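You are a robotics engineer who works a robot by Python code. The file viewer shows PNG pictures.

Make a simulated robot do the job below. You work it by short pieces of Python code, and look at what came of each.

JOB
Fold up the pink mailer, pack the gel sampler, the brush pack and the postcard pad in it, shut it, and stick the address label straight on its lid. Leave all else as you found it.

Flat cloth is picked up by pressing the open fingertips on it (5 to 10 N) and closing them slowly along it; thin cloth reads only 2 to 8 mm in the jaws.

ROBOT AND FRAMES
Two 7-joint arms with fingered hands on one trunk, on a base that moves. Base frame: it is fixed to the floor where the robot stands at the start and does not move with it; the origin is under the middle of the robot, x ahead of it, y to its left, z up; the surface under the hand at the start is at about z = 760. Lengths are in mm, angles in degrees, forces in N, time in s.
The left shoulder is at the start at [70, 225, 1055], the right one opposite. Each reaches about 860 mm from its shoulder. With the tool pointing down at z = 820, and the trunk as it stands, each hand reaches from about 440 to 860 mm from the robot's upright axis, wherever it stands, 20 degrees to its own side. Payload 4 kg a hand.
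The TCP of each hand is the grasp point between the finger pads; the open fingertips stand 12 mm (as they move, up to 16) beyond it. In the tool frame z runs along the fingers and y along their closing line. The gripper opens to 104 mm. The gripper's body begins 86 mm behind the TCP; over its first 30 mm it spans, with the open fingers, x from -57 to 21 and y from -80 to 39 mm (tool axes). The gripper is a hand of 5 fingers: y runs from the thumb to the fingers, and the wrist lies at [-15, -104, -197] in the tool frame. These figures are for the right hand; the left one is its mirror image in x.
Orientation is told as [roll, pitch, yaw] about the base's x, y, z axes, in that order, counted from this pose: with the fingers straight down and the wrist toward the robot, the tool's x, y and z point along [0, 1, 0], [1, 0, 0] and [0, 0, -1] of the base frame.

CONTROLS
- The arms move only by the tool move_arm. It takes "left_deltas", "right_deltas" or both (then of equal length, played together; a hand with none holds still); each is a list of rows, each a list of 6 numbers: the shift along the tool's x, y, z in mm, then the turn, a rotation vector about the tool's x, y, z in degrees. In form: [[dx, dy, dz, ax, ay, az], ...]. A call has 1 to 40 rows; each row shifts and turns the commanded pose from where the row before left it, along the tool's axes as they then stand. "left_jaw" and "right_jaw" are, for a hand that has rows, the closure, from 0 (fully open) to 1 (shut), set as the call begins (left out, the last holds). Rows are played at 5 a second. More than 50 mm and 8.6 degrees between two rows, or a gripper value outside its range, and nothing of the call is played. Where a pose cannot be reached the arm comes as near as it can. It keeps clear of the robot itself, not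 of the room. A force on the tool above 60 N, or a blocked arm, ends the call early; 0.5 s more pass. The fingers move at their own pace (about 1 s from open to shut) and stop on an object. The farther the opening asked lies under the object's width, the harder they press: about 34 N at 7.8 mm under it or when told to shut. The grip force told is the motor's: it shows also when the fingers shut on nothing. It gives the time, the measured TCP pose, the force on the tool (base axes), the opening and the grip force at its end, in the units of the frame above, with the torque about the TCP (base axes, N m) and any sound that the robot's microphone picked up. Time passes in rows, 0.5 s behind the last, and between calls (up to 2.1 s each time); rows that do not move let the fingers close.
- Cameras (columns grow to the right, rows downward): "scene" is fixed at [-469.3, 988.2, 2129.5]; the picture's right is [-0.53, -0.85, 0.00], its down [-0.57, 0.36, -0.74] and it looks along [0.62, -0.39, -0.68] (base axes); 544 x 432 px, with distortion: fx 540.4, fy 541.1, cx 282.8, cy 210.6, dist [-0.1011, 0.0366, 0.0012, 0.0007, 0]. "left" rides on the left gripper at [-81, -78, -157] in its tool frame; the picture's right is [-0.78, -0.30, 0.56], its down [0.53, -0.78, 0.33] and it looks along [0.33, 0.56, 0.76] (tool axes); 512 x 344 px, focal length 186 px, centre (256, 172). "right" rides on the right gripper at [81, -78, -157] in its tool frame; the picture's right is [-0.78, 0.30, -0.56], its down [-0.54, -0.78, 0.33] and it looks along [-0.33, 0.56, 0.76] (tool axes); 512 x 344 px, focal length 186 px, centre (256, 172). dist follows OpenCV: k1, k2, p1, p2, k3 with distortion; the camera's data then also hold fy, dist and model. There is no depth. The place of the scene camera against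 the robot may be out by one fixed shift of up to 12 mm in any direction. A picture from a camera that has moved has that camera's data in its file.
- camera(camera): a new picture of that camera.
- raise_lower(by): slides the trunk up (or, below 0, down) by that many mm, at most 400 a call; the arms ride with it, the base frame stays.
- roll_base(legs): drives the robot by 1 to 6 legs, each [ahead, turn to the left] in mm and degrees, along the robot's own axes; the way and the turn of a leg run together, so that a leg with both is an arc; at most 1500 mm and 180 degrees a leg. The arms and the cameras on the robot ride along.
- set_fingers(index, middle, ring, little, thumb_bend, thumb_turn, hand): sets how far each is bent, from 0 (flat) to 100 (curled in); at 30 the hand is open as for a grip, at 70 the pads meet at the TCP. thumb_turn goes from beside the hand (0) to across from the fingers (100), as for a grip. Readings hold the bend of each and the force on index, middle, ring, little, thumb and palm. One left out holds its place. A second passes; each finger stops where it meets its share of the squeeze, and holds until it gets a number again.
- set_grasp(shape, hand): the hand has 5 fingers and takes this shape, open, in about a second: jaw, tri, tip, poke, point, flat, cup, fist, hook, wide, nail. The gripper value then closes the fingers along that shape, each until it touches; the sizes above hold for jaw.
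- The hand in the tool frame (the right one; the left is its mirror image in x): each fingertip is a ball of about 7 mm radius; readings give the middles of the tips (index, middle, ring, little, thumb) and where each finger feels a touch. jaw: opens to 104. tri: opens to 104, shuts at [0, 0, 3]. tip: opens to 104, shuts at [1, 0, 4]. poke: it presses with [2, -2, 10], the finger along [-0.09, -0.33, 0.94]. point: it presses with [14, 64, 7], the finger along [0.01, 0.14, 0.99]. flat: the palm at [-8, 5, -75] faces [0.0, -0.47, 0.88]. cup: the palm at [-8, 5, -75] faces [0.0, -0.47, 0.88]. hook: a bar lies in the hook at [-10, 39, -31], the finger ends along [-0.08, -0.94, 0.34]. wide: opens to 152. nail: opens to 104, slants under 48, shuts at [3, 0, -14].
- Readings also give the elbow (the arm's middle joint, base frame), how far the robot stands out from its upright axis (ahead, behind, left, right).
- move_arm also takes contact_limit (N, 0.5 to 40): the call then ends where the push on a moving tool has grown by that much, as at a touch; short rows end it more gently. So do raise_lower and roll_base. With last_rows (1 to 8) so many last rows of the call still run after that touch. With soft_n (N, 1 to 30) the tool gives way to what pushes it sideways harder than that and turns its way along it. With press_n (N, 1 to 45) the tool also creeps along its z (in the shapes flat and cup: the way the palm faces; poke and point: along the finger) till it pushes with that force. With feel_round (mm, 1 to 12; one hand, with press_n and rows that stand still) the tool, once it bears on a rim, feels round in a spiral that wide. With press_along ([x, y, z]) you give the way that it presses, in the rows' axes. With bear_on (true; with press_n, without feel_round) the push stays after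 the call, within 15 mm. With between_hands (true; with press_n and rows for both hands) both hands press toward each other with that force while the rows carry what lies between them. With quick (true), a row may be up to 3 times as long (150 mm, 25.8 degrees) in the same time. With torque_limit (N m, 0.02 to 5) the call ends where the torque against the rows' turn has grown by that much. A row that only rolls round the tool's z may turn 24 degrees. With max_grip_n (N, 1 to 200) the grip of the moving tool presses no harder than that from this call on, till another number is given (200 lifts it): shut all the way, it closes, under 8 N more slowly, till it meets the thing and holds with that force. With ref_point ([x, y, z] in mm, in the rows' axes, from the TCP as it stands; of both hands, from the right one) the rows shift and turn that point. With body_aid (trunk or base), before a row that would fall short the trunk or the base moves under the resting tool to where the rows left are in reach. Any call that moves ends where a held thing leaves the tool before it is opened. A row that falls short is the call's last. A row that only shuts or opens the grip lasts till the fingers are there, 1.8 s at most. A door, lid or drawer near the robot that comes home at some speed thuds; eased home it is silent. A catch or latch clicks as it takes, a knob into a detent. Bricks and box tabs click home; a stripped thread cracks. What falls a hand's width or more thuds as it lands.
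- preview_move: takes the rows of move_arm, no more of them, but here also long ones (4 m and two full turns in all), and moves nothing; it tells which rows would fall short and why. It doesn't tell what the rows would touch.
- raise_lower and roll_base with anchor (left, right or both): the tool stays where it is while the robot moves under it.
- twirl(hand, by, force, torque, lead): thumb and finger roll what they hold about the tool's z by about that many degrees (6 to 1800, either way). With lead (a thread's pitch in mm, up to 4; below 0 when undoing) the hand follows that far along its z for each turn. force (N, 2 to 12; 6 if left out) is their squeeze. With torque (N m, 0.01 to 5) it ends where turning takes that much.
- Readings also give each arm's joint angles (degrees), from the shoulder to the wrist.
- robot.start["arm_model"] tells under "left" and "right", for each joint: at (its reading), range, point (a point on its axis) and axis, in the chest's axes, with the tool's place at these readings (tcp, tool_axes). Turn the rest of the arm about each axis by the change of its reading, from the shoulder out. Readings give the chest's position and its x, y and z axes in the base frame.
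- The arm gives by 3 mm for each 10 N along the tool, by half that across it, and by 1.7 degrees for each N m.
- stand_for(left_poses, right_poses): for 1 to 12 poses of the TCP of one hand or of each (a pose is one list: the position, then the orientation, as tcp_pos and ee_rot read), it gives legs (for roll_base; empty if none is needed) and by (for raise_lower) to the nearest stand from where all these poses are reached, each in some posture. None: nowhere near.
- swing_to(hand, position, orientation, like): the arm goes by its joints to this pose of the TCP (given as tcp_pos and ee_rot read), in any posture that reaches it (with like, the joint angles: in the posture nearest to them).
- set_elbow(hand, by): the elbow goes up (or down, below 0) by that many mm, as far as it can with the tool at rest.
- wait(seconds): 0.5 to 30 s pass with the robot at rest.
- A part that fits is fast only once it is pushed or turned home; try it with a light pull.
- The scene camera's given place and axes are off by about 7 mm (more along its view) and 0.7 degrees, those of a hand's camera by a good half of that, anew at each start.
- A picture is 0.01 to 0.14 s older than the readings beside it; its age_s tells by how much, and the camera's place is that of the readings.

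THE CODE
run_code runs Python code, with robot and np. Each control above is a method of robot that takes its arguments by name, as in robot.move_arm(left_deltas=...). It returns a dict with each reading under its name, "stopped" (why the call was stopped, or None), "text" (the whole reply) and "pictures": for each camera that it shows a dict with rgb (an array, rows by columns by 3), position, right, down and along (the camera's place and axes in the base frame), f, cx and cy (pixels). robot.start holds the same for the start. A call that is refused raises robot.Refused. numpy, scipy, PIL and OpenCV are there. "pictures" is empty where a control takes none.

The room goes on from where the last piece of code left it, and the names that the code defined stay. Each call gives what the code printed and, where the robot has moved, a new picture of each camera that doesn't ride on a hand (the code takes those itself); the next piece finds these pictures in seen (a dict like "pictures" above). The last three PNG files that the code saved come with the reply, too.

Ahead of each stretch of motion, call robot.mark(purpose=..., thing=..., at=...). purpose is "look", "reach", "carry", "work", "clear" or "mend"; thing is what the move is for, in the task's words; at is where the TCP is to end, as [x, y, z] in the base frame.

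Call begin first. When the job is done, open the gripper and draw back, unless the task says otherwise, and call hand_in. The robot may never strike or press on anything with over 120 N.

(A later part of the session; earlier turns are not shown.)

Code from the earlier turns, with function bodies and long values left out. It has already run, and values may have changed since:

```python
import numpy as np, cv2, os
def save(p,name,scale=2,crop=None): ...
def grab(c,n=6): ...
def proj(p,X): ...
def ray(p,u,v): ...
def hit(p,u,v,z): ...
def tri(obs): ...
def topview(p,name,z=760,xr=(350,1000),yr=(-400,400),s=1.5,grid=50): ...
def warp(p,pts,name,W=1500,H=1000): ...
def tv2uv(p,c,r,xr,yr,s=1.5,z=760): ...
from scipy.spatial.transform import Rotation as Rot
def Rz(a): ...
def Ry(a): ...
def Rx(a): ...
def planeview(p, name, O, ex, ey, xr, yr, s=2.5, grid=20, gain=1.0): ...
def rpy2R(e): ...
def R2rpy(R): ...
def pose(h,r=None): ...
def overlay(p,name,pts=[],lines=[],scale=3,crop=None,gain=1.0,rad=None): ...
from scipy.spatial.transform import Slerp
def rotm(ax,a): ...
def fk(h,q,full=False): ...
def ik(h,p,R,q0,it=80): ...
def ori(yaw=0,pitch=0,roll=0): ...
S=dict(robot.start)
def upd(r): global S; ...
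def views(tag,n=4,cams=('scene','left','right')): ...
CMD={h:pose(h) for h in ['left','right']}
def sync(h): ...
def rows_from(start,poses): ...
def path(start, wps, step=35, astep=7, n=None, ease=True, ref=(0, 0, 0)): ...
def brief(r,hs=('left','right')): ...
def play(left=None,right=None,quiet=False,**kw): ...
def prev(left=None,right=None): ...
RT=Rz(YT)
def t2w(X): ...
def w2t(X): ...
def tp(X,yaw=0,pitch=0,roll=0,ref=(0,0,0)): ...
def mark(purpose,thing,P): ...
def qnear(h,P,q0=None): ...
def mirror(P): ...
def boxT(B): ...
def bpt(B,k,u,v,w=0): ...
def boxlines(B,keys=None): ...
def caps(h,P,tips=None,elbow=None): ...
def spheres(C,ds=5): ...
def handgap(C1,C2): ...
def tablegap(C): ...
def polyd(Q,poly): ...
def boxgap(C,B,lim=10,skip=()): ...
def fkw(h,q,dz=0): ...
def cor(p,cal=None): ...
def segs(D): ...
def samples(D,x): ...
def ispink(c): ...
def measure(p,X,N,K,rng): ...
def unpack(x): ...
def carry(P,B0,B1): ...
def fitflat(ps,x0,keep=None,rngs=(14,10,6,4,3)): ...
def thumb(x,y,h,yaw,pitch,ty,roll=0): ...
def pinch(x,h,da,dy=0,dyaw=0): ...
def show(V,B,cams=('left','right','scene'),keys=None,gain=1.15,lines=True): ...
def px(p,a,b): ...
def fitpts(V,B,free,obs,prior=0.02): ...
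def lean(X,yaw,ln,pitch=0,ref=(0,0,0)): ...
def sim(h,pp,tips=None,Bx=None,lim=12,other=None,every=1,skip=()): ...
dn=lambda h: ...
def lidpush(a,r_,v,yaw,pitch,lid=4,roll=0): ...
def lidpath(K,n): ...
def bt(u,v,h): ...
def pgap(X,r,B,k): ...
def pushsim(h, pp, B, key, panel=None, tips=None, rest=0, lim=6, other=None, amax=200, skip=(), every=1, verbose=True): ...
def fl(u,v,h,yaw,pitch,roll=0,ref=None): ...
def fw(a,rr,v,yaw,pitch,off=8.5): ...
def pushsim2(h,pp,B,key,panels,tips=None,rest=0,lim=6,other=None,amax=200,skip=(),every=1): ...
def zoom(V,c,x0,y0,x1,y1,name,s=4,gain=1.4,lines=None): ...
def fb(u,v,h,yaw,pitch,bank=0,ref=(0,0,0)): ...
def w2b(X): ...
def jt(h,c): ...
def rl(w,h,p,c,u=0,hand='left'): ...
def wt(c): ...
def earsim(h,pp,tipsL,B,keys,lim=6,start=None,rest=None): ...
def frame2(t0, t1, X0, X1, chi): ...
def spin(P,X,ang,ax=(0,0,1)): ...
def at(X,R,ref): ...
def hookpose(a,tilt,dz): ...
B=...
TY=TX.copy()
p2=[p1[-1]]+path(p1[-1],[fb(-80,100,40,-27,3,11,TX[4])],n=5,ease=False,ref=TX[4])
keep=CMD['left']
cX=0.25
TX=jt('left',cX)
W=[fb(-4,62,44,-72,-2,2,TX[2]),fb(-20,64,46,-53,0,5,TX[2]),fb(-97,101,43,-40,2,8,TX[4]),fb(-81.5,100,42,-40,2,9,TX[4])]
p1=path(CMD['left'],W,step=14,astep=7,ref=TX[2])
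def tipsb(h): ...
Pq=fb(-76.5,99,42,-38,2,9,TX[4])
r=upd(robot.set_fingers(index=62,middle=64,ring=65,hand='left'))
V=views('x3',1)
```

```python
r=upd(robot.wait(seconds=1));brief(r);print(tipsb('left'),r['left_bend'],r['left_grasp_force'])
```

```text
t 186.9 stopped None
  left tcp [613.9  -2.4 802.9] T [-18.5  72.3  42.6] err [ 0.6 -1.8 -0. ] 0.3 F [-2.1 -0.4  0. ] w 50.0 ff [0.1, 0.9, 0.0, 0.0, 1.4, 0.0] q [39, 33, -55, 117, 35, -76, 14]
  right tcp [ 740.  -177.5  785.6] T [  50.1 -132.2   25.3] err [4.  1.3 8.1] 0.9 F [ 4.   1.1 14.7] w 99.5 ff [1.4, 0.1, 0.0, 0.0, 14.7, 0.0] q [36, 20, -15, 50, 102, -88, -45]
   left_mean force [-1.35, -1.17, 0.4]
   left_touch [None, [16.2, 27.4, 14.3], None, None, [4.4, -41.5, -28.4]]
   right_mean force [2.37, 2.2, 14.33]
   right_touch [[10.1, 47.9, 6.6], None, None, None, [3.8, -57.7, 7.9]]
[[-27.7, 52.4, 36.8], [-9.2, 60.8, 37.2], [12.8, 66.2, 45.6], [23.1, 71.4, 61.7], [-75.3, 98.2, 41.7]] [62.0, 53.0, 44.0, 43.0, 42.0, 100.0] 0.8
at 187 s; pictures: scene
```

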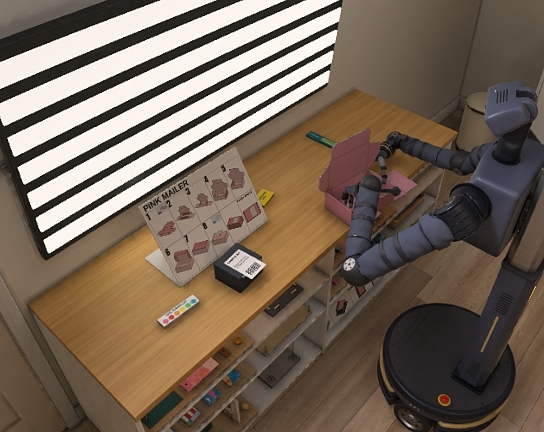

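```python
r=upd(robot.set_fingers(little=10,ring=65,hand='left'));print(tipsb('left'),r['left_bend'],r['left_finger forces'],r['left_fingertips'])
TY=np.array(S['left_fingertips'],float);sync('left')
Pl=pose('left');CT=np.array([4.3,-41.3,-28.8]);print(w2b(Pl[0]+Pl[1]@CT))
for yw,bk in ((-20,12),(-20,18),(-17,18)):
  Pe=fb(-71.5,101,73,yw,2,bk,CT)
  p2=path(CMD['left'],[Pe],n=6,ease=False,ref=CT)
  pushsim2('left',p2,dict(B,front=89,sideL=89,rollL=140),'rollL',['innerL'],TY,lim=6,rest=60)
  print([np.round(w2b(p2[-1][0]+p2[-1][1]@t)).tolist() for t in TY])
```

```text
[[-28.1, 53.6, 35.7], [-14.0, 66.0, 37.8], [3.4, 74.3, 43.4], [32.6, 67.1, 65.7], [-75.6, 99.5, 40.6]] [62.0, 58.0, 52.0, 30.0, 42.0, 100.0] [0.1, 0.1, 1.8, 0.1, 1.5, 0.0] [[-6.6, 18.5, 4.3], [12.0, 21.9, 5.0], [29.9, 30.4, 1.9], [45.6, 57.2, -18.9], [1.0, -47.3, 2.5]]
[-71.11774612  93.93260522  71.82999739]
0 rollL 154 f2 innerL [  4 235] d1 | [ 40  33 -56 117  33 -77  17] e0 tab 28.5 f0 front/thumb:-3.9 earFL/thumb:3.6 
1 rollL 160 f2 innerL [  5 231] d0 | [ 40  33 -57 117  31 -78  21] e0 tab 28.6 f0 front/thumb:-4.1 earFL/thumb:2.8 sideL/thumb:5.6 
2 rollL 168 f2 innerL [  6 227] d0 | [ 41  33 -58 117  29 -80  25] e0 tab 28.7 f0 front/thumb:-4.2 earFL/thumb:2 sideL/thumb:4.6 
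3 rollL 177 f2 innerL [  6 224] d0 | [ 42  33 -60 117  27 -81  28] e0 tab 28.8 f0 front/thumb:-4.3 earFL/thumb:1.3 sideL/thumb:3.8 spineL/f3:5.5 
4 rollL 200 f3 innerL [ 34 193] d-2 | [ 43  33 -61 118  26 -83  31] e0 tab 29 f0 front/thumb:-4.5 earFL/thumb:0.8 earBL/f3:1.4 earBL/f2:1.5 sideL/thumb:3 sideL/f2:4.8 sideL/f3:5.5 spineL/f3:-1.2 
5 rollL 200 f3 innerL [ 34 194] d-8 | [ 43  33 -62 118  25 -84  35] e0 tab 29.1 f0 front/thumb:-4.6 earFL/thumb:0.3 earFL/f2:3.8 earBL/f3:-5.4 earBL/f2:-3.5 sideL/f3:-1.4 sideL/f2:-0.6 sideL/thumb:2.2 spineL/f3:-6.5 spineL/f2:1.9 spineL/f2p:5.3 spineL/thumb:5.9 
[[-18.0, 78.0, 36.0], [-8.0, 94.0, 39.0], [6.0, 107.0, 46.0], [35.0, 108.0, 69.0], [-77.0, 106.0, 42.0]]
0 rollL 154 f2 innerL [  5 234] d1 | [ 40  33 -57 117  32 -78  18] e0 tab 28.3 f0 front/thumb:-3.9 earFL/thumb:3.1 
1 rollL 161 f2 innerL [  5 230] d0 | [ 41  33 -58 118  29 -79  21] e0 tab 28.2 f0 front/thumb:-4 earFL/thumb:1.7 sideL/thumb:4.5 
2 rollL 170 f2 innerL [  6 225] d1 | [ 41  32 -60 118  26 -81  25] e0 tab 28.3 f0 front/thumb:-4.2 earFL/thumb:0.4 sideL/thumb:3 
3 rollL 180 f2 innerL [  7 221] d0 | [ 42  32 -62 118  24 -84  28] e0 tab 28.4 f0 front/thumb:-4.3 earFL/thumb:-0.6 earBL/f2:5.1 sideL/thumb:1.6 spineL/f3:5.4 
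4 rollL 200 f3 innerL [ 36 193] d-2 | [ 43  31 -63 118  21 -86  31] e0 tab 28.6 f0 front/thumb:-4.5 earFL/thumb:-1.4 earBL/f2:-0.7 earBL/f3:1.2 sideL/thumb:0.4 sideL/f2:2.8 sideL/f3:5.3 spineL/f3:-1.5 
5 rollL 200 f3 innerL [ 36 194] d-7 | [ 44  31 -65 118  19 -88  34] e0 tab 29 f0 front/thumb:-4.7 earFL/thumb:-1.8 earFL/f2:4.2 earFL/f1:5.5 earBL/f2:-5.8 earBL/f3:-5.6 sideL/f2:-3 sideL/f3:-1.5 sideL/thumb:-0.7 spineL/f3:-6.3 spineL/f2:1 spineL/thumb:5.9 
[[-16.0, 81.0, 36.0], [-7.0, 97.0, 41.0], [7.0, 109.0, 49.0], [36.0, 108.0, 73.0], [-76.0, 109.0, 42.0]]
0 rollL 155 f2 innerL [  5 234] d1 | [ 40  33 -57 117  32 -78  18] e0 tab 28.3 f0 front/thumb:-4 earFL/thumb:3.1 
1 rollL 163 f2 innerL [  6 229] d0 | [ 41  32 -58 117  28 -80  22] e0 tab 28.2 f0 front/thumb:-4.1 earFL/thumb:1.8 sideL/thumb:4.6 
2 rollL 173 f2 innerL [  6 224] d0 | [ 41  32 -60 118  25 -82  26] e0 tab 28.2 f0 front/thumb:-4.3 earFL/thumb:0.7 sideL/thumb:3.2 
3 rollL 186 f2 innerL [  7 220] d0 | [ 42  31 -62 118  23 -85  30] e0 tab 28.3 f0 front/thumb:-4.5 earFL/thumb:-0.3 earBL/f2:2.4 earBL/f3:4.3 sideL/thumb:1.9 sideL/f2:5.9 spineL/f3:1.7 
4 rollL 200 f3 innerL [ 36 195] d-7 | [ 43  31 -63 118  20 -88  33] e0 tab 28.6 f0 front/thumb:-4.8 earFL/thumb:-1 earFL/f2:4.5 earBL/f2:-3.8 earBL/f3:-3.5 sideL/f2:-0.6 sideL/f3:0.6 sideL/thumb:0.7 spineL/f3:-6.1 spineL/f2:3.1 
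5 rollL 200 f2 innerL [  6 218] d-7 | [ 45  30 -65 117  18 -90  37] e0 tab 29 f0 front/thumb:-5 earFL/thumb:-1.3 earFL/f1:2.1 earFL/f2:3.8 earBL/f2:-6.4 earBL/f3:-5.2 sideL/f2:-7.1 sideL/f3:-7.1 sideL/thumb:-0.2 sideL/f1:5.7 spineL/f3:-7.2 spineL/f2:-3.2 spineL/f2p:4.1 spineL/thumb:5.9 
[[-15.0, 84.0, 36.0], [-7.0, 101.0, 41.0], [6.0, 113.0, 49.0], [35.0, 114.0, 73.0], [-76.0, 109.0, 42.0]]
at 188 s; pictures: scene
```

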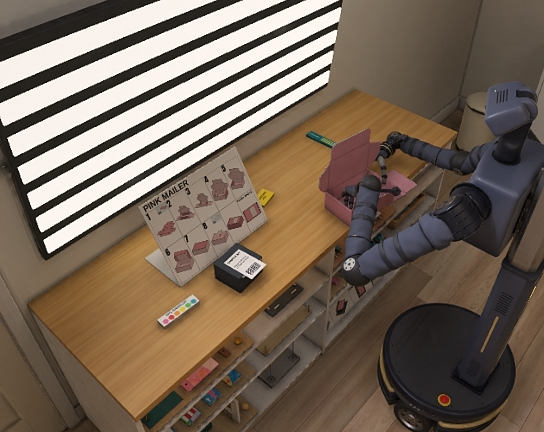

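```python
Pe=fb(-72,96,70,-22.5,2,15,CT)
p2=path(CMD['left'],[Pe],n=8,ease=False,ref=CT)
pushsim2('left',p2,dict(B,front=89,sideL=89,rollL=140),'rollL',['innerL'],TY,lim=6,rest=60,every=3)
print([np.round(w2b(p2[-1][0]+p2[-1][1]@t)).tolist() for t in TY])
mark('work','pink mailer: press left inner wall home',Pe)
r=play(left=p2,contact_limit=6);print(tipsb('left'),r['left_bend'])
V=views('x4',1);B.update(front=88,sideL=89,rollL=180);show(V,B,cams=('right','left','scene'))
```

```text
0 rollL 151 f2 innerL [  4 237] d0 | [ 40  33 -57 117  33 -77  17] e0 tab 28 f0 front/thumb:-3.8 earFL/thumb:4.2 
3 rollL 163 f2 innerL [  5 230] d0 | [ 42  33 -60 117  28 -80  24] e0 tab 27 f0 front/thumb:-3.9 front/thenar:6 earFL/thumb:3.2 
6 rollL 178 f2 innerL [  6 224] d0 | [ 44  32 -64 118  24 -83  32] e0 tab 26.2 f0 front/thumb:-4 front/thenar:4.7 earFL/thumb:2.4 sideL/thumb:5 spineL/f3:5.7 
7 rollL 184 f2 innerL [  6 223] d0 | [ 45  32 -66 118  23 -84  34] e0 tab 26 f0 front/thumb:-4.1 front/thenar:4.3 earFL/thumb:2.2 earBL/f2:3.1 earBL/f3:4.1 sideL/thumb:4.7 spineL/f3:1.9 
[[-18.0, 72.0, 33.0], [-8.0, 88.0, 37.0], [6.0, 100.0, 45.0], [35.0, 99.0, 68.0], [-77.0, 103.0, 39.0]]
t 189.7 stopped stopped in row 7 (left hand): the held thing left the tool; the commanded pose is now the measured one
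  left tcp [616.5   5.9 800.8] T [-13.6  79.5  40.5] err [-2.6 -7.6  0.8] 6.2 F [ 0.3 -2.5 -0.3] w 49.6 ff [0.1, 0.0, 2.3, 0.0, 0.2, 0.0] q [38, 30, -56, 118, 25, -83, 23]
  right tcp [ 740.1 -175.7  788.3] T [  50.8 -130.6   28. ] err [ 4.7  3.  10.8] 1.6 F [-1.4  2.8  7.1] w 99.1 ff [0.1, 0.0, 0.0, 0.1, 7.3, 0.0] q [36, 20, -15, 51, 102, -88, -44]
   left_touch [None, None, [33.3, 30.3, 9.7], None, None]
   right_touch [None, None, None, None, [1.4, -63.1, 6.1]]
   left joints allow a turn about the tool's z of [210.0, -80.0]
   stopped in row 7 (left hand) the held thing left the tool; the commanded pose is now the measured one
[[-21.3, 62.7, 34.1], [-9.6, 77.2, 37.4], [4.2, 88.1, 43.0], [43.4, 81.3, 72.8], [-74.5, 99.8, 40.1]] [62.0, 58.0, 52.0, 17.0, 42.0, 100.0]
at 190 s; pictures: scene, a.png, b.png, c.png
```

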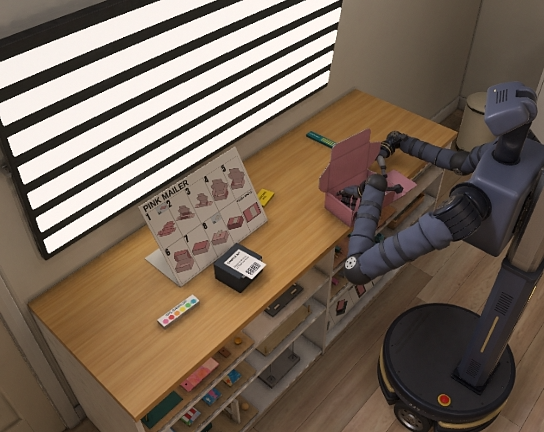

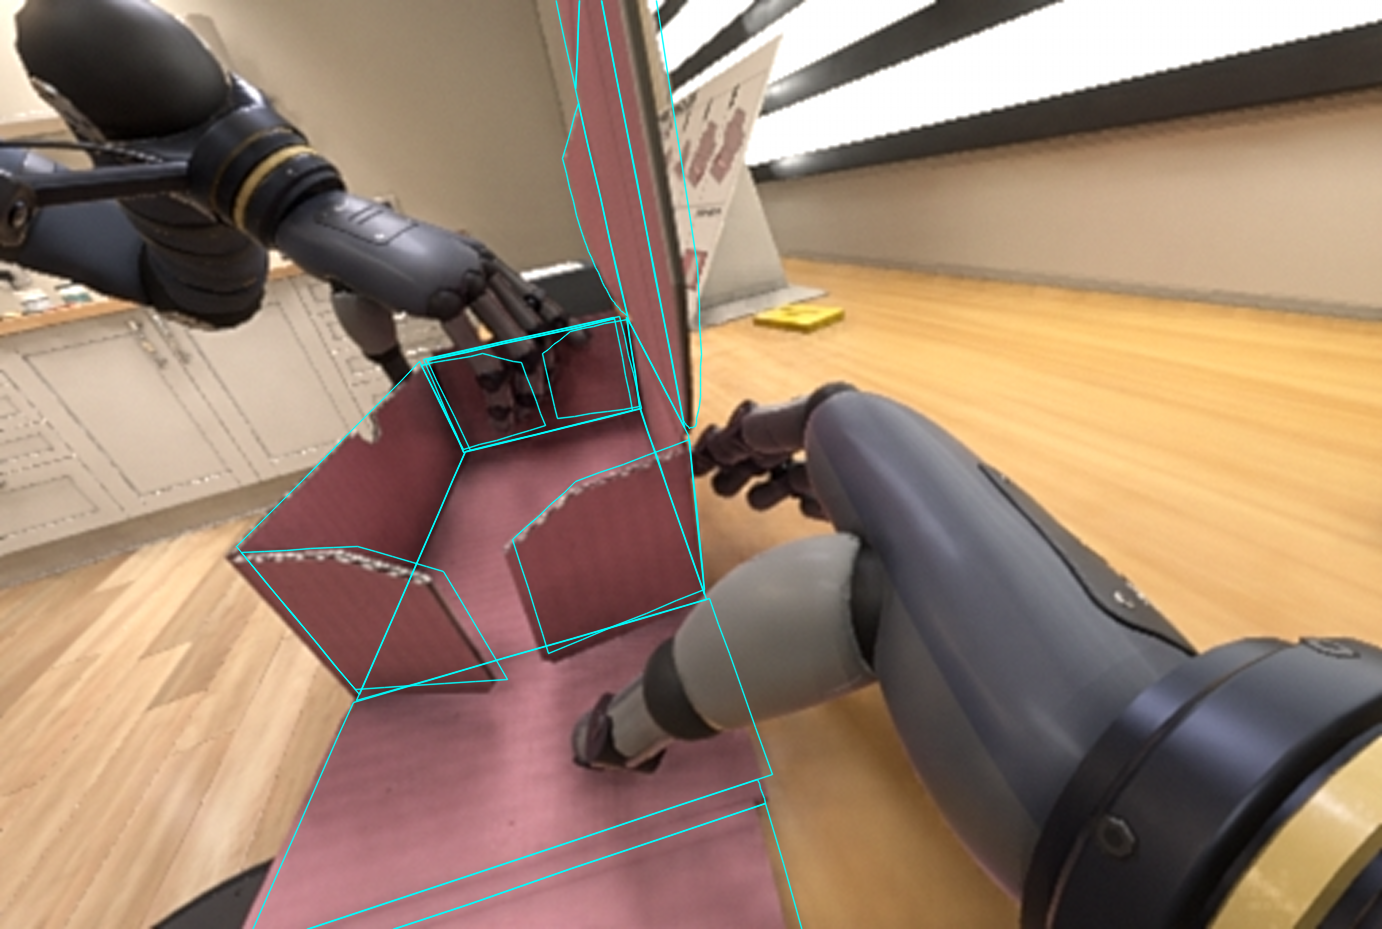

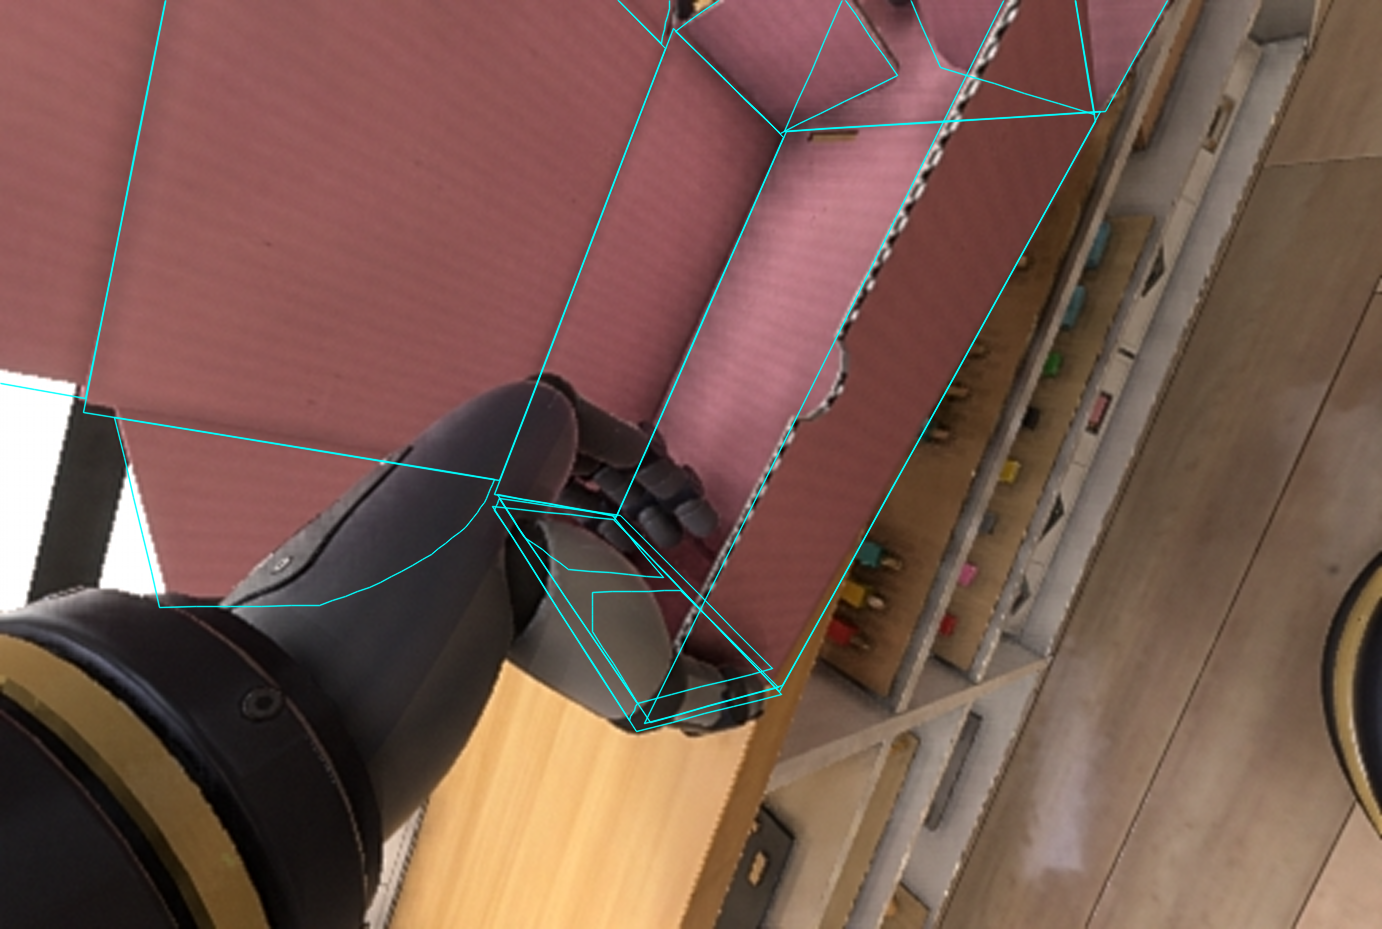

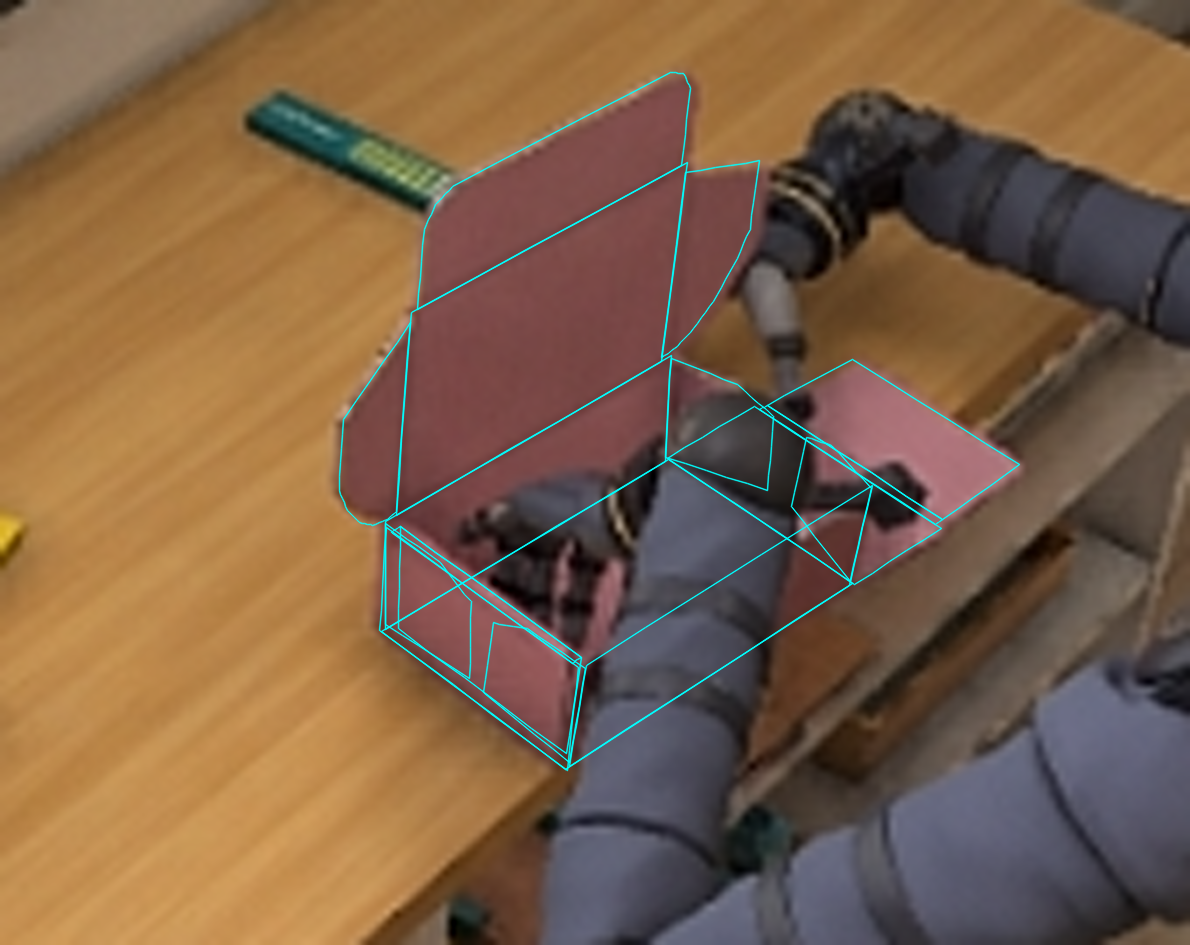

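```python
Pr=pose('right');CMD['right']=(Pr[0]-[0,0,4.5],Pr[1])
TY=np.array(S['left_fingertips'],float);Pl=CMD['left'];Xc=Pl[0]+Pl[1]@CT
Pe=spin(Pl,Xc,9.0);Pe=(Pe[0]+RT@Rz(B['yaw'])@[1,0,-1.5],Pe[1])
print([np.round(w2b(Pe[0]+Pe[1]@t)).tolist() for t in TY])
p2=[Pl]+path(Pl,[Pe],n=5,ease=False,ref=CT)
prr=[(CMD['right'][0]-[0,0,d],CMD['right'][1]) for d in (4,6.5)]
r=play(left=p2,right=prr);print(tipsb('left'),r['left_bend'])
V=views('x5',1);show(V,B,cams=('right','left','scene'))
```

```text
[[-16.0, 71.0, 33.0], [-7.0, 87.0, 36.0], [5.0, 100.0, 42.0], [45.0, 99.0, 71.0], [-75.0, 99.0, 39.0]]
t 191.4 stopped None
  left tcp [618.8   9.8 800.1] T [-10.3  82.5  39.8] err [-0.7 -2.3  0.8] 0.7 F [-0.5 -6.3  0.4] w 49.2 ff [0.0, 0.0, 7.4, 0.1, 0.0, 0.1] q [38, 28, -56, 117, 20, -88, 29]
  right tcp [ 742.1 -175.4  784.8] T [  52.8 -130.9   24.5] err [ 2.  -0.3  7.5] 0.3 F [ 0.7  2.1 14.8] w 99.5 ff [0.0, 0.1, 0.1, 0.1, 14.0, 0.0] q [37, 20, -15, 50, 102, -88, -45]
   left_touch [None, None, [31.9, 31.9, 10.4], None, None]
   right_touch [None, None, None, None, [5.5, -59.9, 7.8]]
   left joints allow a turn about the tool's z of [210.0, -70.0]
   right joints allow a turn about the tool's z of [170.0, -20.0]
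[[-16.6, 68.3, 33.4], [-7.2, 84.4, 36.7], [7.1, 95.5, 41.9], [51.0, 94.9, 77.3], [-74.6, 98.4, 39.5]] [62.0, 58.0, 51.0, 10.0, 42.0, 100.0]
at 193 s; pictures: scene, a.png, b.png, c.png
```

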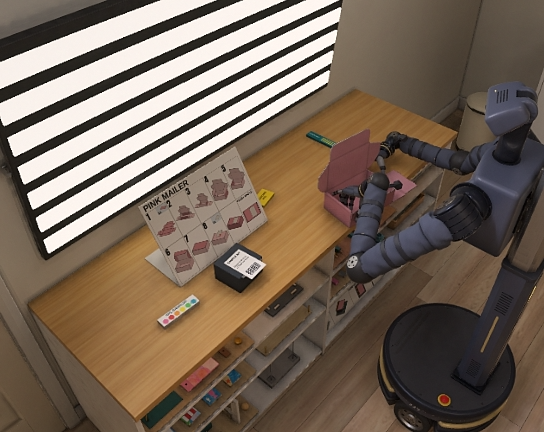

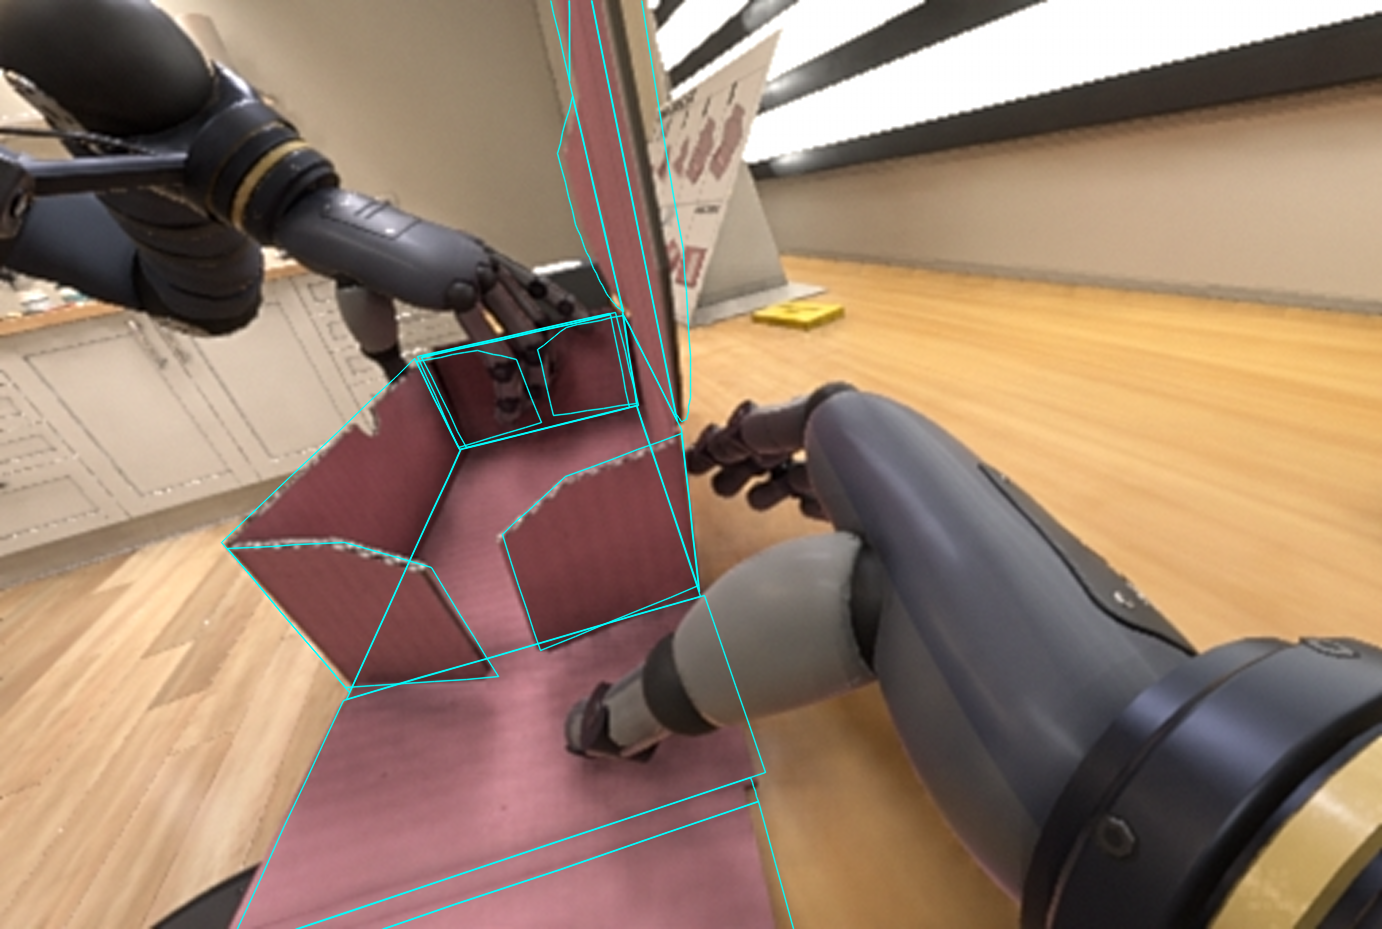

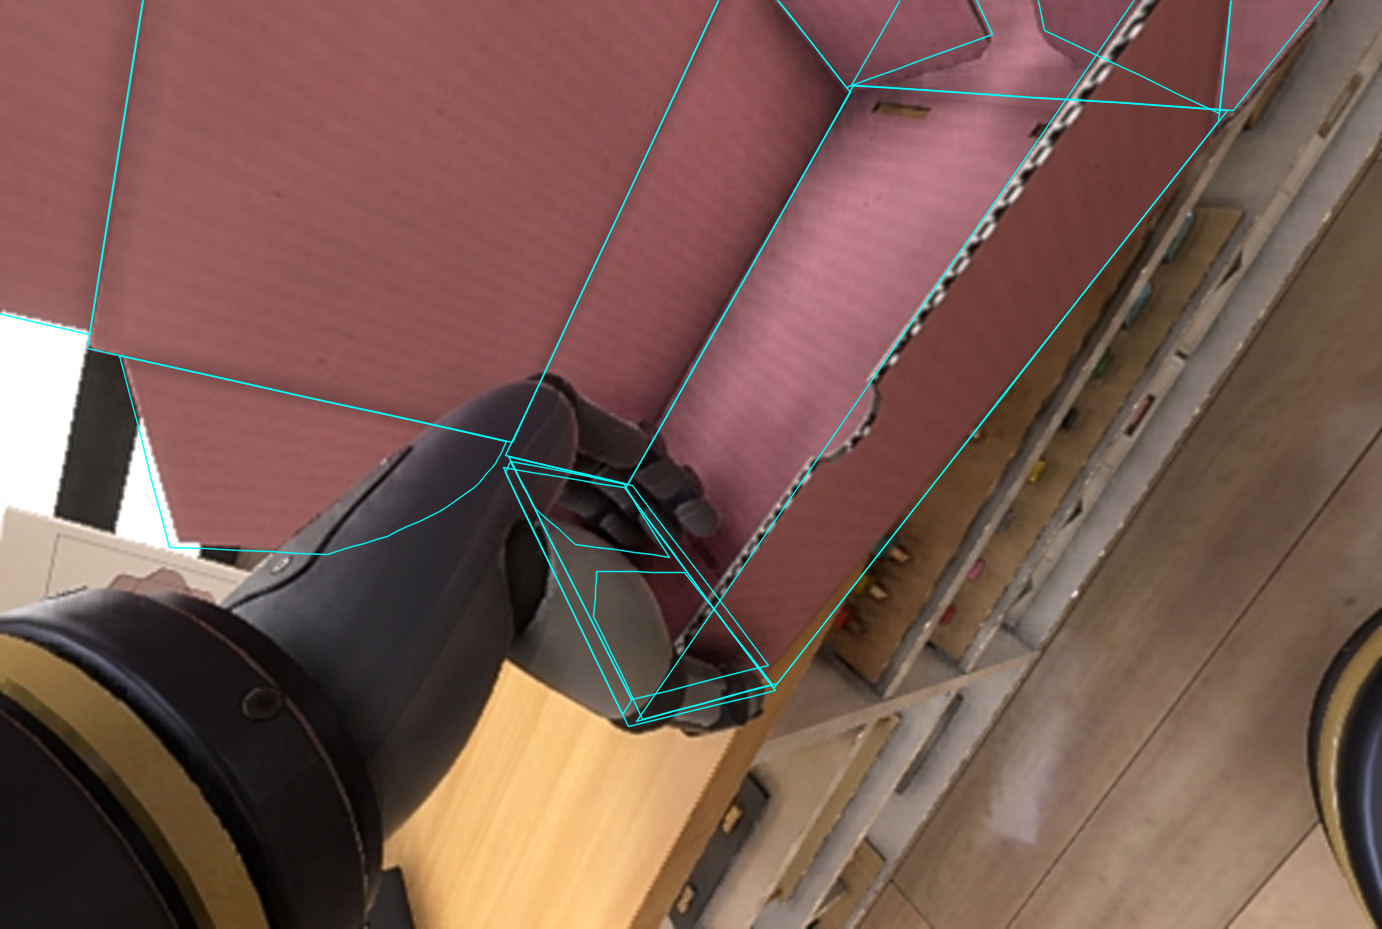

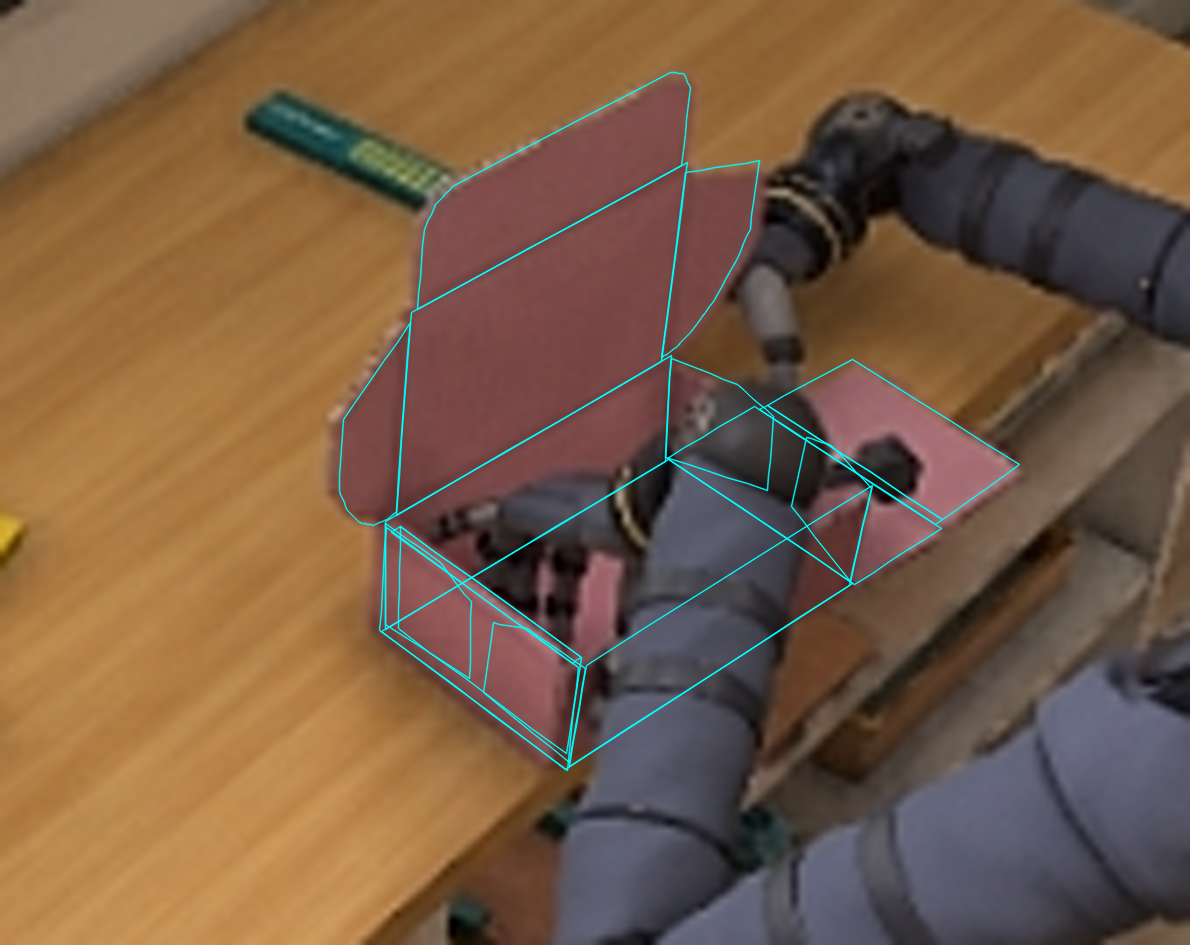

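```python
B=fitpts(V,B,['x','y','yaw','front','back','sideL'],[('right','base',-69,-112.7,345,700),('right','base',69,-112.7,702,597),('right','front',-142.4,-109.8,223,547),('right','back',141.4,-109.8,680,437),('left','base',-69,-112.7,1226,120),('left','base',69,-112.7,848,95),('left','lid',275.5,102,88,348),('scene','sideL',-70.3,186,560,674),('scene','base',-69,112.7,558,772),('scene','sideL',70.3,186,372,530),('scene','base',69,112.7,369,634),('scene','innerR',63,-263.5,850,364)])
B['rollL']=170
TY=np.array(S['left_fingertips'],float);TZ=TY.copy();TZ[4]=[-1,-70,-4]
def lead(P,T): 
    X=np.array([w2b(P[0]+P[1]@t) for t in T[:3]]);return (X[:,1]-(X[:,2]-42)*0.19)
l0=lead(CMD['left'],TY);print(l0,lead(pose('left'),TY),tipsb('left'))
Rend=fb(0,0,0,-89,0,0)[1];sl=Slerp([0,1],Rot.from_matrix([CMD['left'][1],Rend]))
Xr=w2b(CMD['left'][0]+CMD['left'][1]@TY[2]);ev=RT@Rz(B['yaw'])@[0,1,0];p3=[]
for f in [0.04,0.12,0.22,0.32,0.42,0.52,0.62,0.72,0.82,0.92,1]:
    P=at((Xr[0]+(12-Xr[0])*f-6*np.sin(np.pi*min(1,f*1.5)),Xr[1],Xr[2]+(33-Xr[2])*f),sl(f).as_matrix(),TY[2])
    P=(P[0]+ev*(l0.max()-1.5*min(1,f*8)-lead(P,TY).max()),P[1]);p3.append(P)
sim('left',p3,TZ,B,lim=7,skip=('innerL',))
print([np.round(w2b(p3[-1][0]+p3[-1][1]@t)).tolist() for t in TZ],w2b(p3[-1][0]))
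```

```text
{'x': 9.6, 'y': 0.3, 'yaw': -9.1, 'front': 87.9, 'back': 84.8, 'sideL': 82.9} res [0.4, -1.8, -1.4, -0.8, -0.3, -2.9, -0.2, -3.2, -0.4, -1.2, 2.1, -3.0, 0.1, 0.0, 0.5, 0.2, 0.5, -0.4, 0.1, 0.6, 1.4, -0.5, 0.4, -0.5]
[71.22421271 86.85532545 97.31033525] [68.48890424 83.99530317 94.26368027] [[-17.1, 66.9, 33.4], [-7.8, 83.0, 36.7], [6.4, 94.2, 41.9], [50.3, 93.9, 77.3], [-75.3, 96.5, 39.5]]
0 [-11  86  39] [ 39  30 -57 117  23 -86  29] e0 tab 25.5 f0 earBL/f2:6.2 
1 [-13  90  39] [ 40  33 -58 117  28 -81  24] e0 tab 25.5 f0  
2 [-15  95  39] [ 42  36 -58 117  35 -76  18] e0 tab 25.6 f0  
3 [-15 100  39] [ 43  39 -58 115  43 -71  10] e0 tab 25.6 f0  
4 [-13 105  39] [ 45  41 -59 113  52 -67   1] e0 tab 25.6 f0  
5 [ -9 109  39] [ 47  42 -60 110  60 -64 -10] e0 tab 25.6 f0  
6 [ -4 111  38] [ 49  42 -60 105  69 -63 -21] e0 tab 25.5 f0  
7 [  0 113  38] [ 51  41 -61 101  77 -64 -32] e0 tab 25.4 f0  
8 [  4 115  37] [ 52  40 -61  96  84 -67 -43] e0 tab 25 f1  
9 [  8 115  37] [ 54  38 -61  91  90 -70 -52] e0 tab 24.3 f1  
10 [ 11 114  36] [ 55  36 -62  87  93 -73 -60] e0 tab 23.8 f1  
[[-23.0, 94.0, 32.0], [-4.0, 91.0, 31.0], [12.0, 82.0, 33.0], [35.0, 42.0, 66.0], [-19.0, 182.0, 40.0]] [-16.6437258 112.4657035  36.       ]
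at 193 s; pictures: none, as the robot has not moved
```

```python
def lead(P,T): 
    X=np.array([w2b(P[0]+P[1]@t) for t in T[:3]]);return (X[:,1]-(X[:,2]-42)*0.32)
l0=lead(CMD['left'],TY);p3=[]
for f in [0.04,0.12,0.22,0.32,0.42,0.52,0.62,0.72,0.82,0.92,1]:
    P=at((Xr[0]+(12-Xr[0])*f-5*np.sin(np.pi*min(1,f*1.5)),Xr[1],Xr[2]+(35-Xr[2])*f),sl(f).as_matrix(),TY[2])
    P=(P[0]+ev*(l0.max()-1.5*min(1,f*8)-lead(P,TY).max()),P[1]);p3.append(P)
mark('work','pink mailer: press left inner wall home',p3[-1])
r=upd(robot.set_fingers(thumb_bend=20,hand='left'));print(tipsb('left'),r['left_bend'],r['left_finger forces'])
TZ=np.array(S['left_fingertips'],float);sim('left',p3[:6],TZ,B,lim=9,skip=('innerL',))
```

```text
[[-16.9, 67.2, 33.3], [-7.7, 83.4, 36.7], [5.5, 93.5, 41.1], [50.3, 94.6, 77.2], [-94.6, 105.4, 44.7]] [62.0, 58.0, 51.0, 10.0, 22.0, 100.0] [0.0, 0.0, 6.2, 0.0, 0.1, 0.0]
0 [-11  86  39] [ 39  29 -57 117  23 -86  28] e0 tab 25.6 f0 front/thumb:4.6 front/thenar:6.7 earBL/f2:7.6 earBL/f3:7.9 
1 [-13  90  39] [ 40  32 -58 117  28 -81  24] e0 tab 25.8 f0 front/thumb:5.2 front/thenar:7.6 earFL/thumb:7.8 earBL/f2:8.9 
2 [-14  95  40] [ 42  36 -58 116  36 -76  18] e0 tab 26 f0 front/thumb:5.2 front/thenar:8.3 earFL/thumb:6.5 sideL/thumb:7.7 
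3 [-14 100  40] [ 43  39 -58 115  43 -71  10] e0 tab 26.3 f0 front/thenar:8.6 sideL/thumb:3.6 spineL/thumb:7.5 spineL/thenar:8.4 
4 [-12 104  40] [ 45  41 -59 113  52 -67   1] e0 tab 26.5 f0 sideL/thumb:6.9 spineL/thenar:8.1 spineL/thumb:8.6 
5 [ -8 109  40] [ 47  42 -60 109  60 -64 -10] e0 tab 26.6 f0 earBL/f2:8.8
at 195 s; pictures: scene
```

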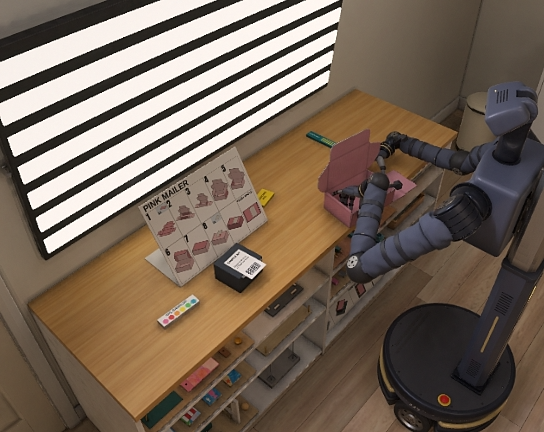

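```python
r=play(left=p3);print(tipsb('left'),r['left_bend'])
V=views('x6',1);show(V,B,cams=('right','left'))
```

```text
t 199.6 stopped None
  left tcp [628.4  47.2 799.7] T [ 10.  115.4  39.4] err [-0.9  2.   1.4] 0.5 F [-0.5 -2.3  2.2] w 69.6 ff [1.7, 1.1, 0.1, 0.1, 0.0, 0.1] q [50, 33, -53, 87, 88, -79, -59]
  right tcp [ 741.9 -175.2  785. ] T [  52.6 -130.6   24.7] err [ 1.9 -0.1  7.7] 0.2 F [ 1.5  2.7 13.4] w 98.8 ff [0.3, 0.1, 0.1, 0.1, 13.2, 0.1] q [37, 20, -15, 50, 102, -88, -45]
   left_touch [[-6.7, 12.4, 5.3], [11.7, 14.4, 5.8], None, None, None]
   right_touch [[9.6, 48.3, 7.8], None, None, None, [4.1, -61.1, 7.9]]
   left joints allow a turn about the tool's z of [130.0, -140.0]
[[-25.0, 95.0, 34.5], [-6.3, 95.5, 34.4], [13.6, 87.3, 36.9], [33.6, 43.0, 69.0], [-13.6, 180.2, 40.2]] [61.0, 60.0, 54.0, 10.0, 24.0, 100.0]
at 200 s; pictures: scene, a.png, b.png
```

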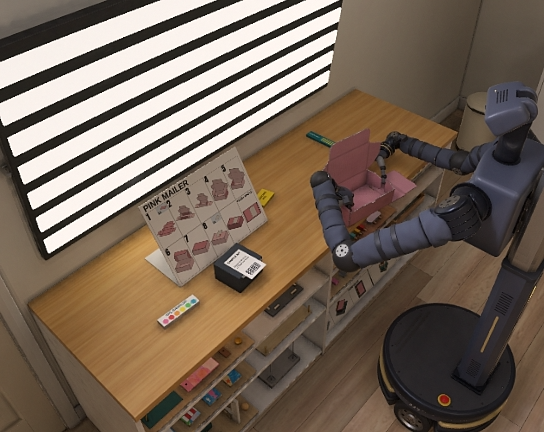

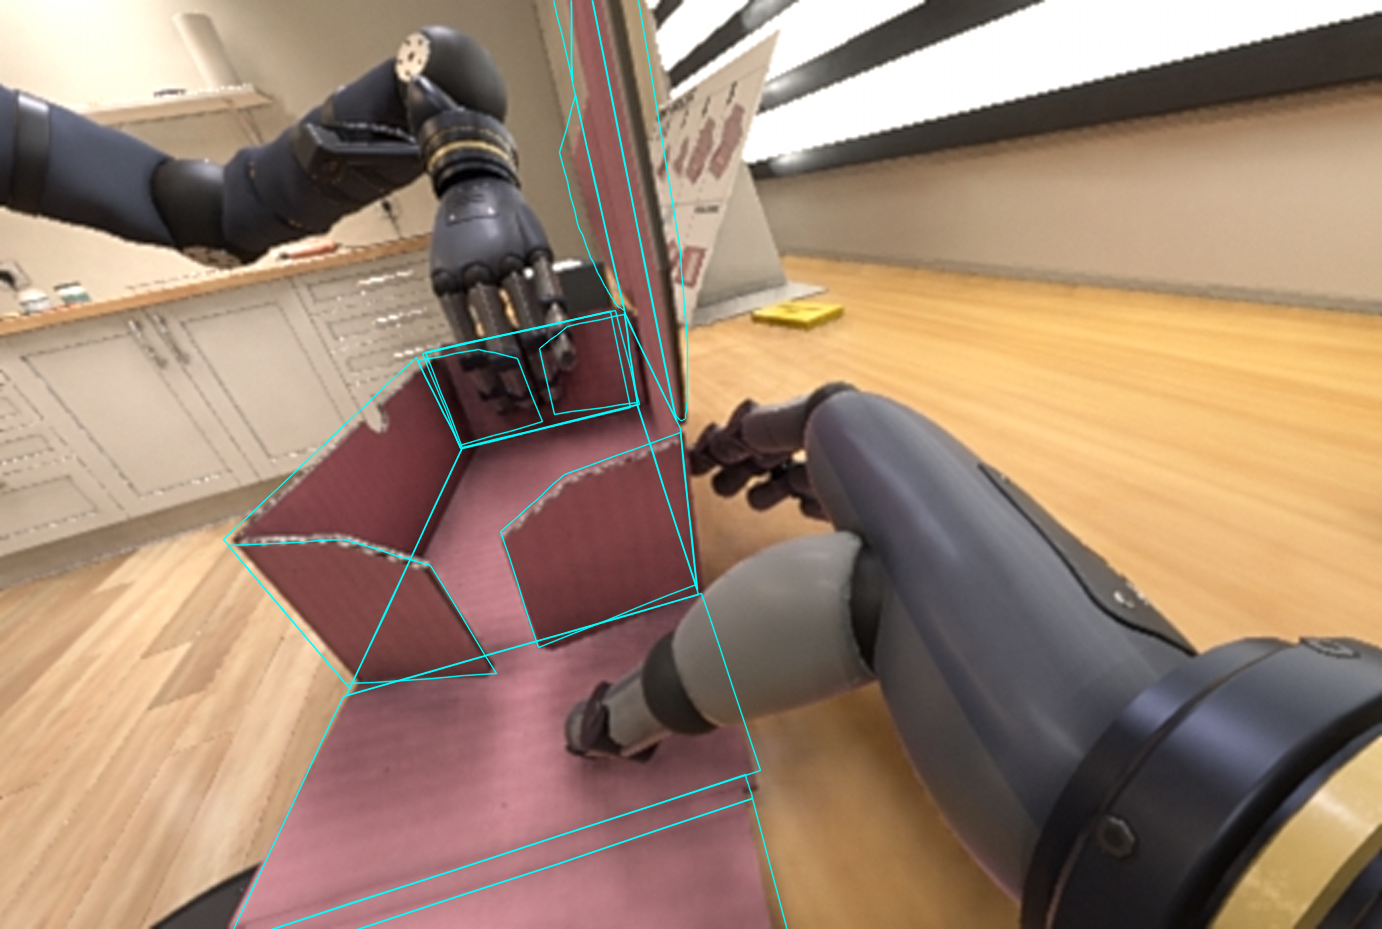

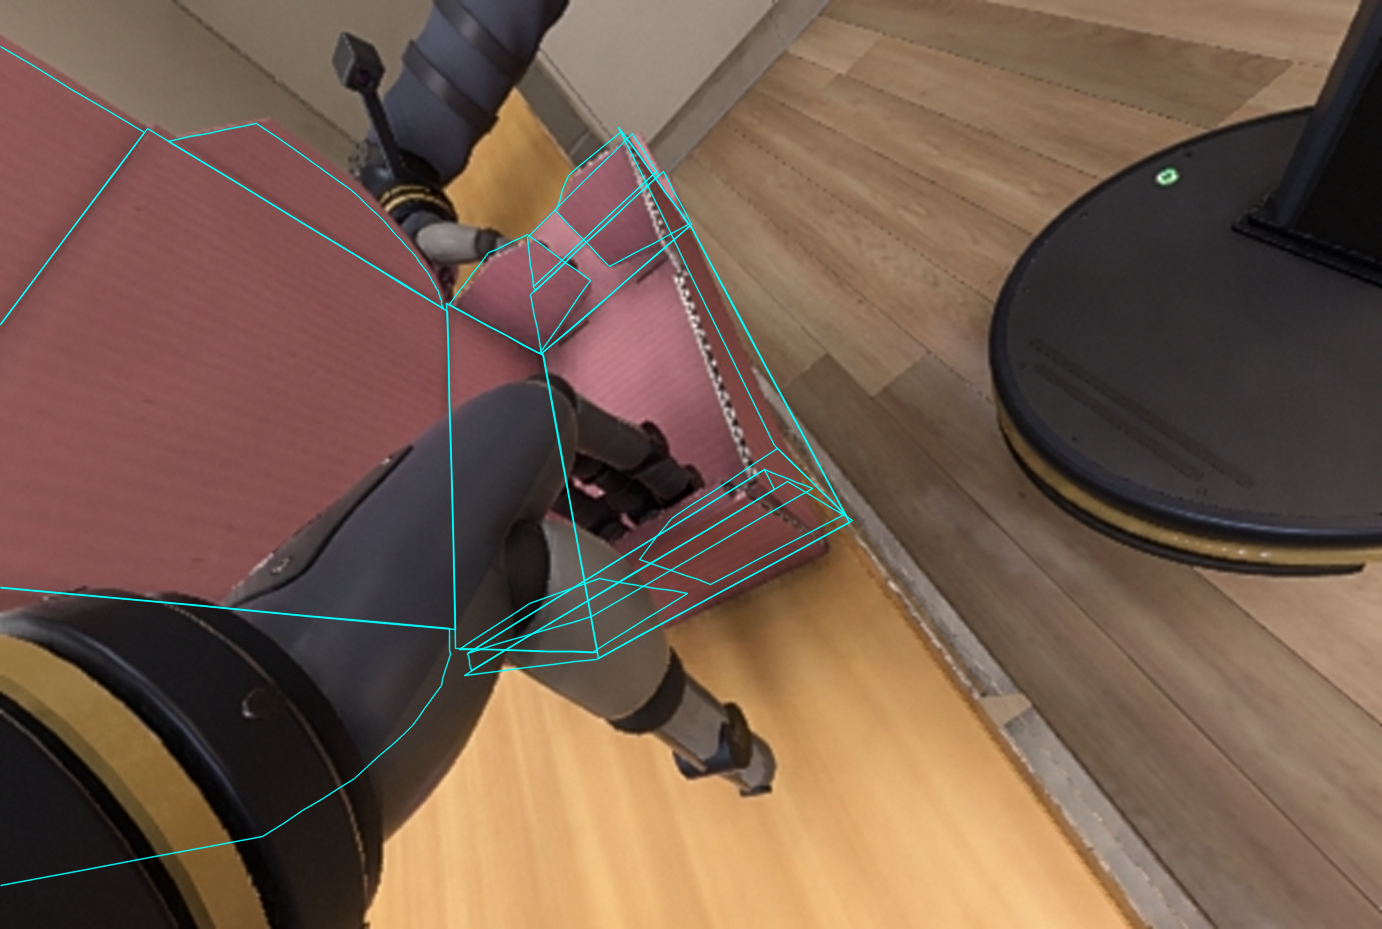

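```python
B=fitpts(V,B,['x','y','yaw','front','back','sideL'],[('right','base',-69,-112.7,352,695),('right','base',69,-112.7,702,596),('right','front',-142.4,-109.8,234,543),('right','back',141.4,-109.8,679,438),('right','front',-142.4,109.8,425,361),('left','base',-69,-112.7,691,226),('left','base',69,-112.7,543,354),('left','base',-69,112.7,830,549),('left','front',-142.4,109.8,755,484),('left','front',-142.4,-109.8,622,135),('left','sideL',-70.3,186,747,503)])
print(tipsb('left'),w2b(pose('left')[0]))
show(V,B,cams=('right','left','scene'))
```

```text
{'x': 16.2, 'y': 1.4, 'yaw': -12.0, 'front': 86.5, 'back': 85.9, 'sideL': 87.3} res [0.9, -4.9, -0.6, -0.1, -1.1, -5.0, -0.2, -3.0, 2.7, -3.5, 0.1, 1.7, -0.5, -0.8, -0.6, -0.4, -1.1, -2.1, 0.0, -1.8, 0.9, -0.3]
[[-36.0, 91.2, 34.5], [-17.3, 92.6, 34.4], [2.9, 85.5, 36.9], [25.1, 42.2, 69.0], [-28.9, 176.9, 40.2]] [-29.78370737 110.27244168  39.4       ]
at 200 s; pictures: a.png, b.png, c.png
```

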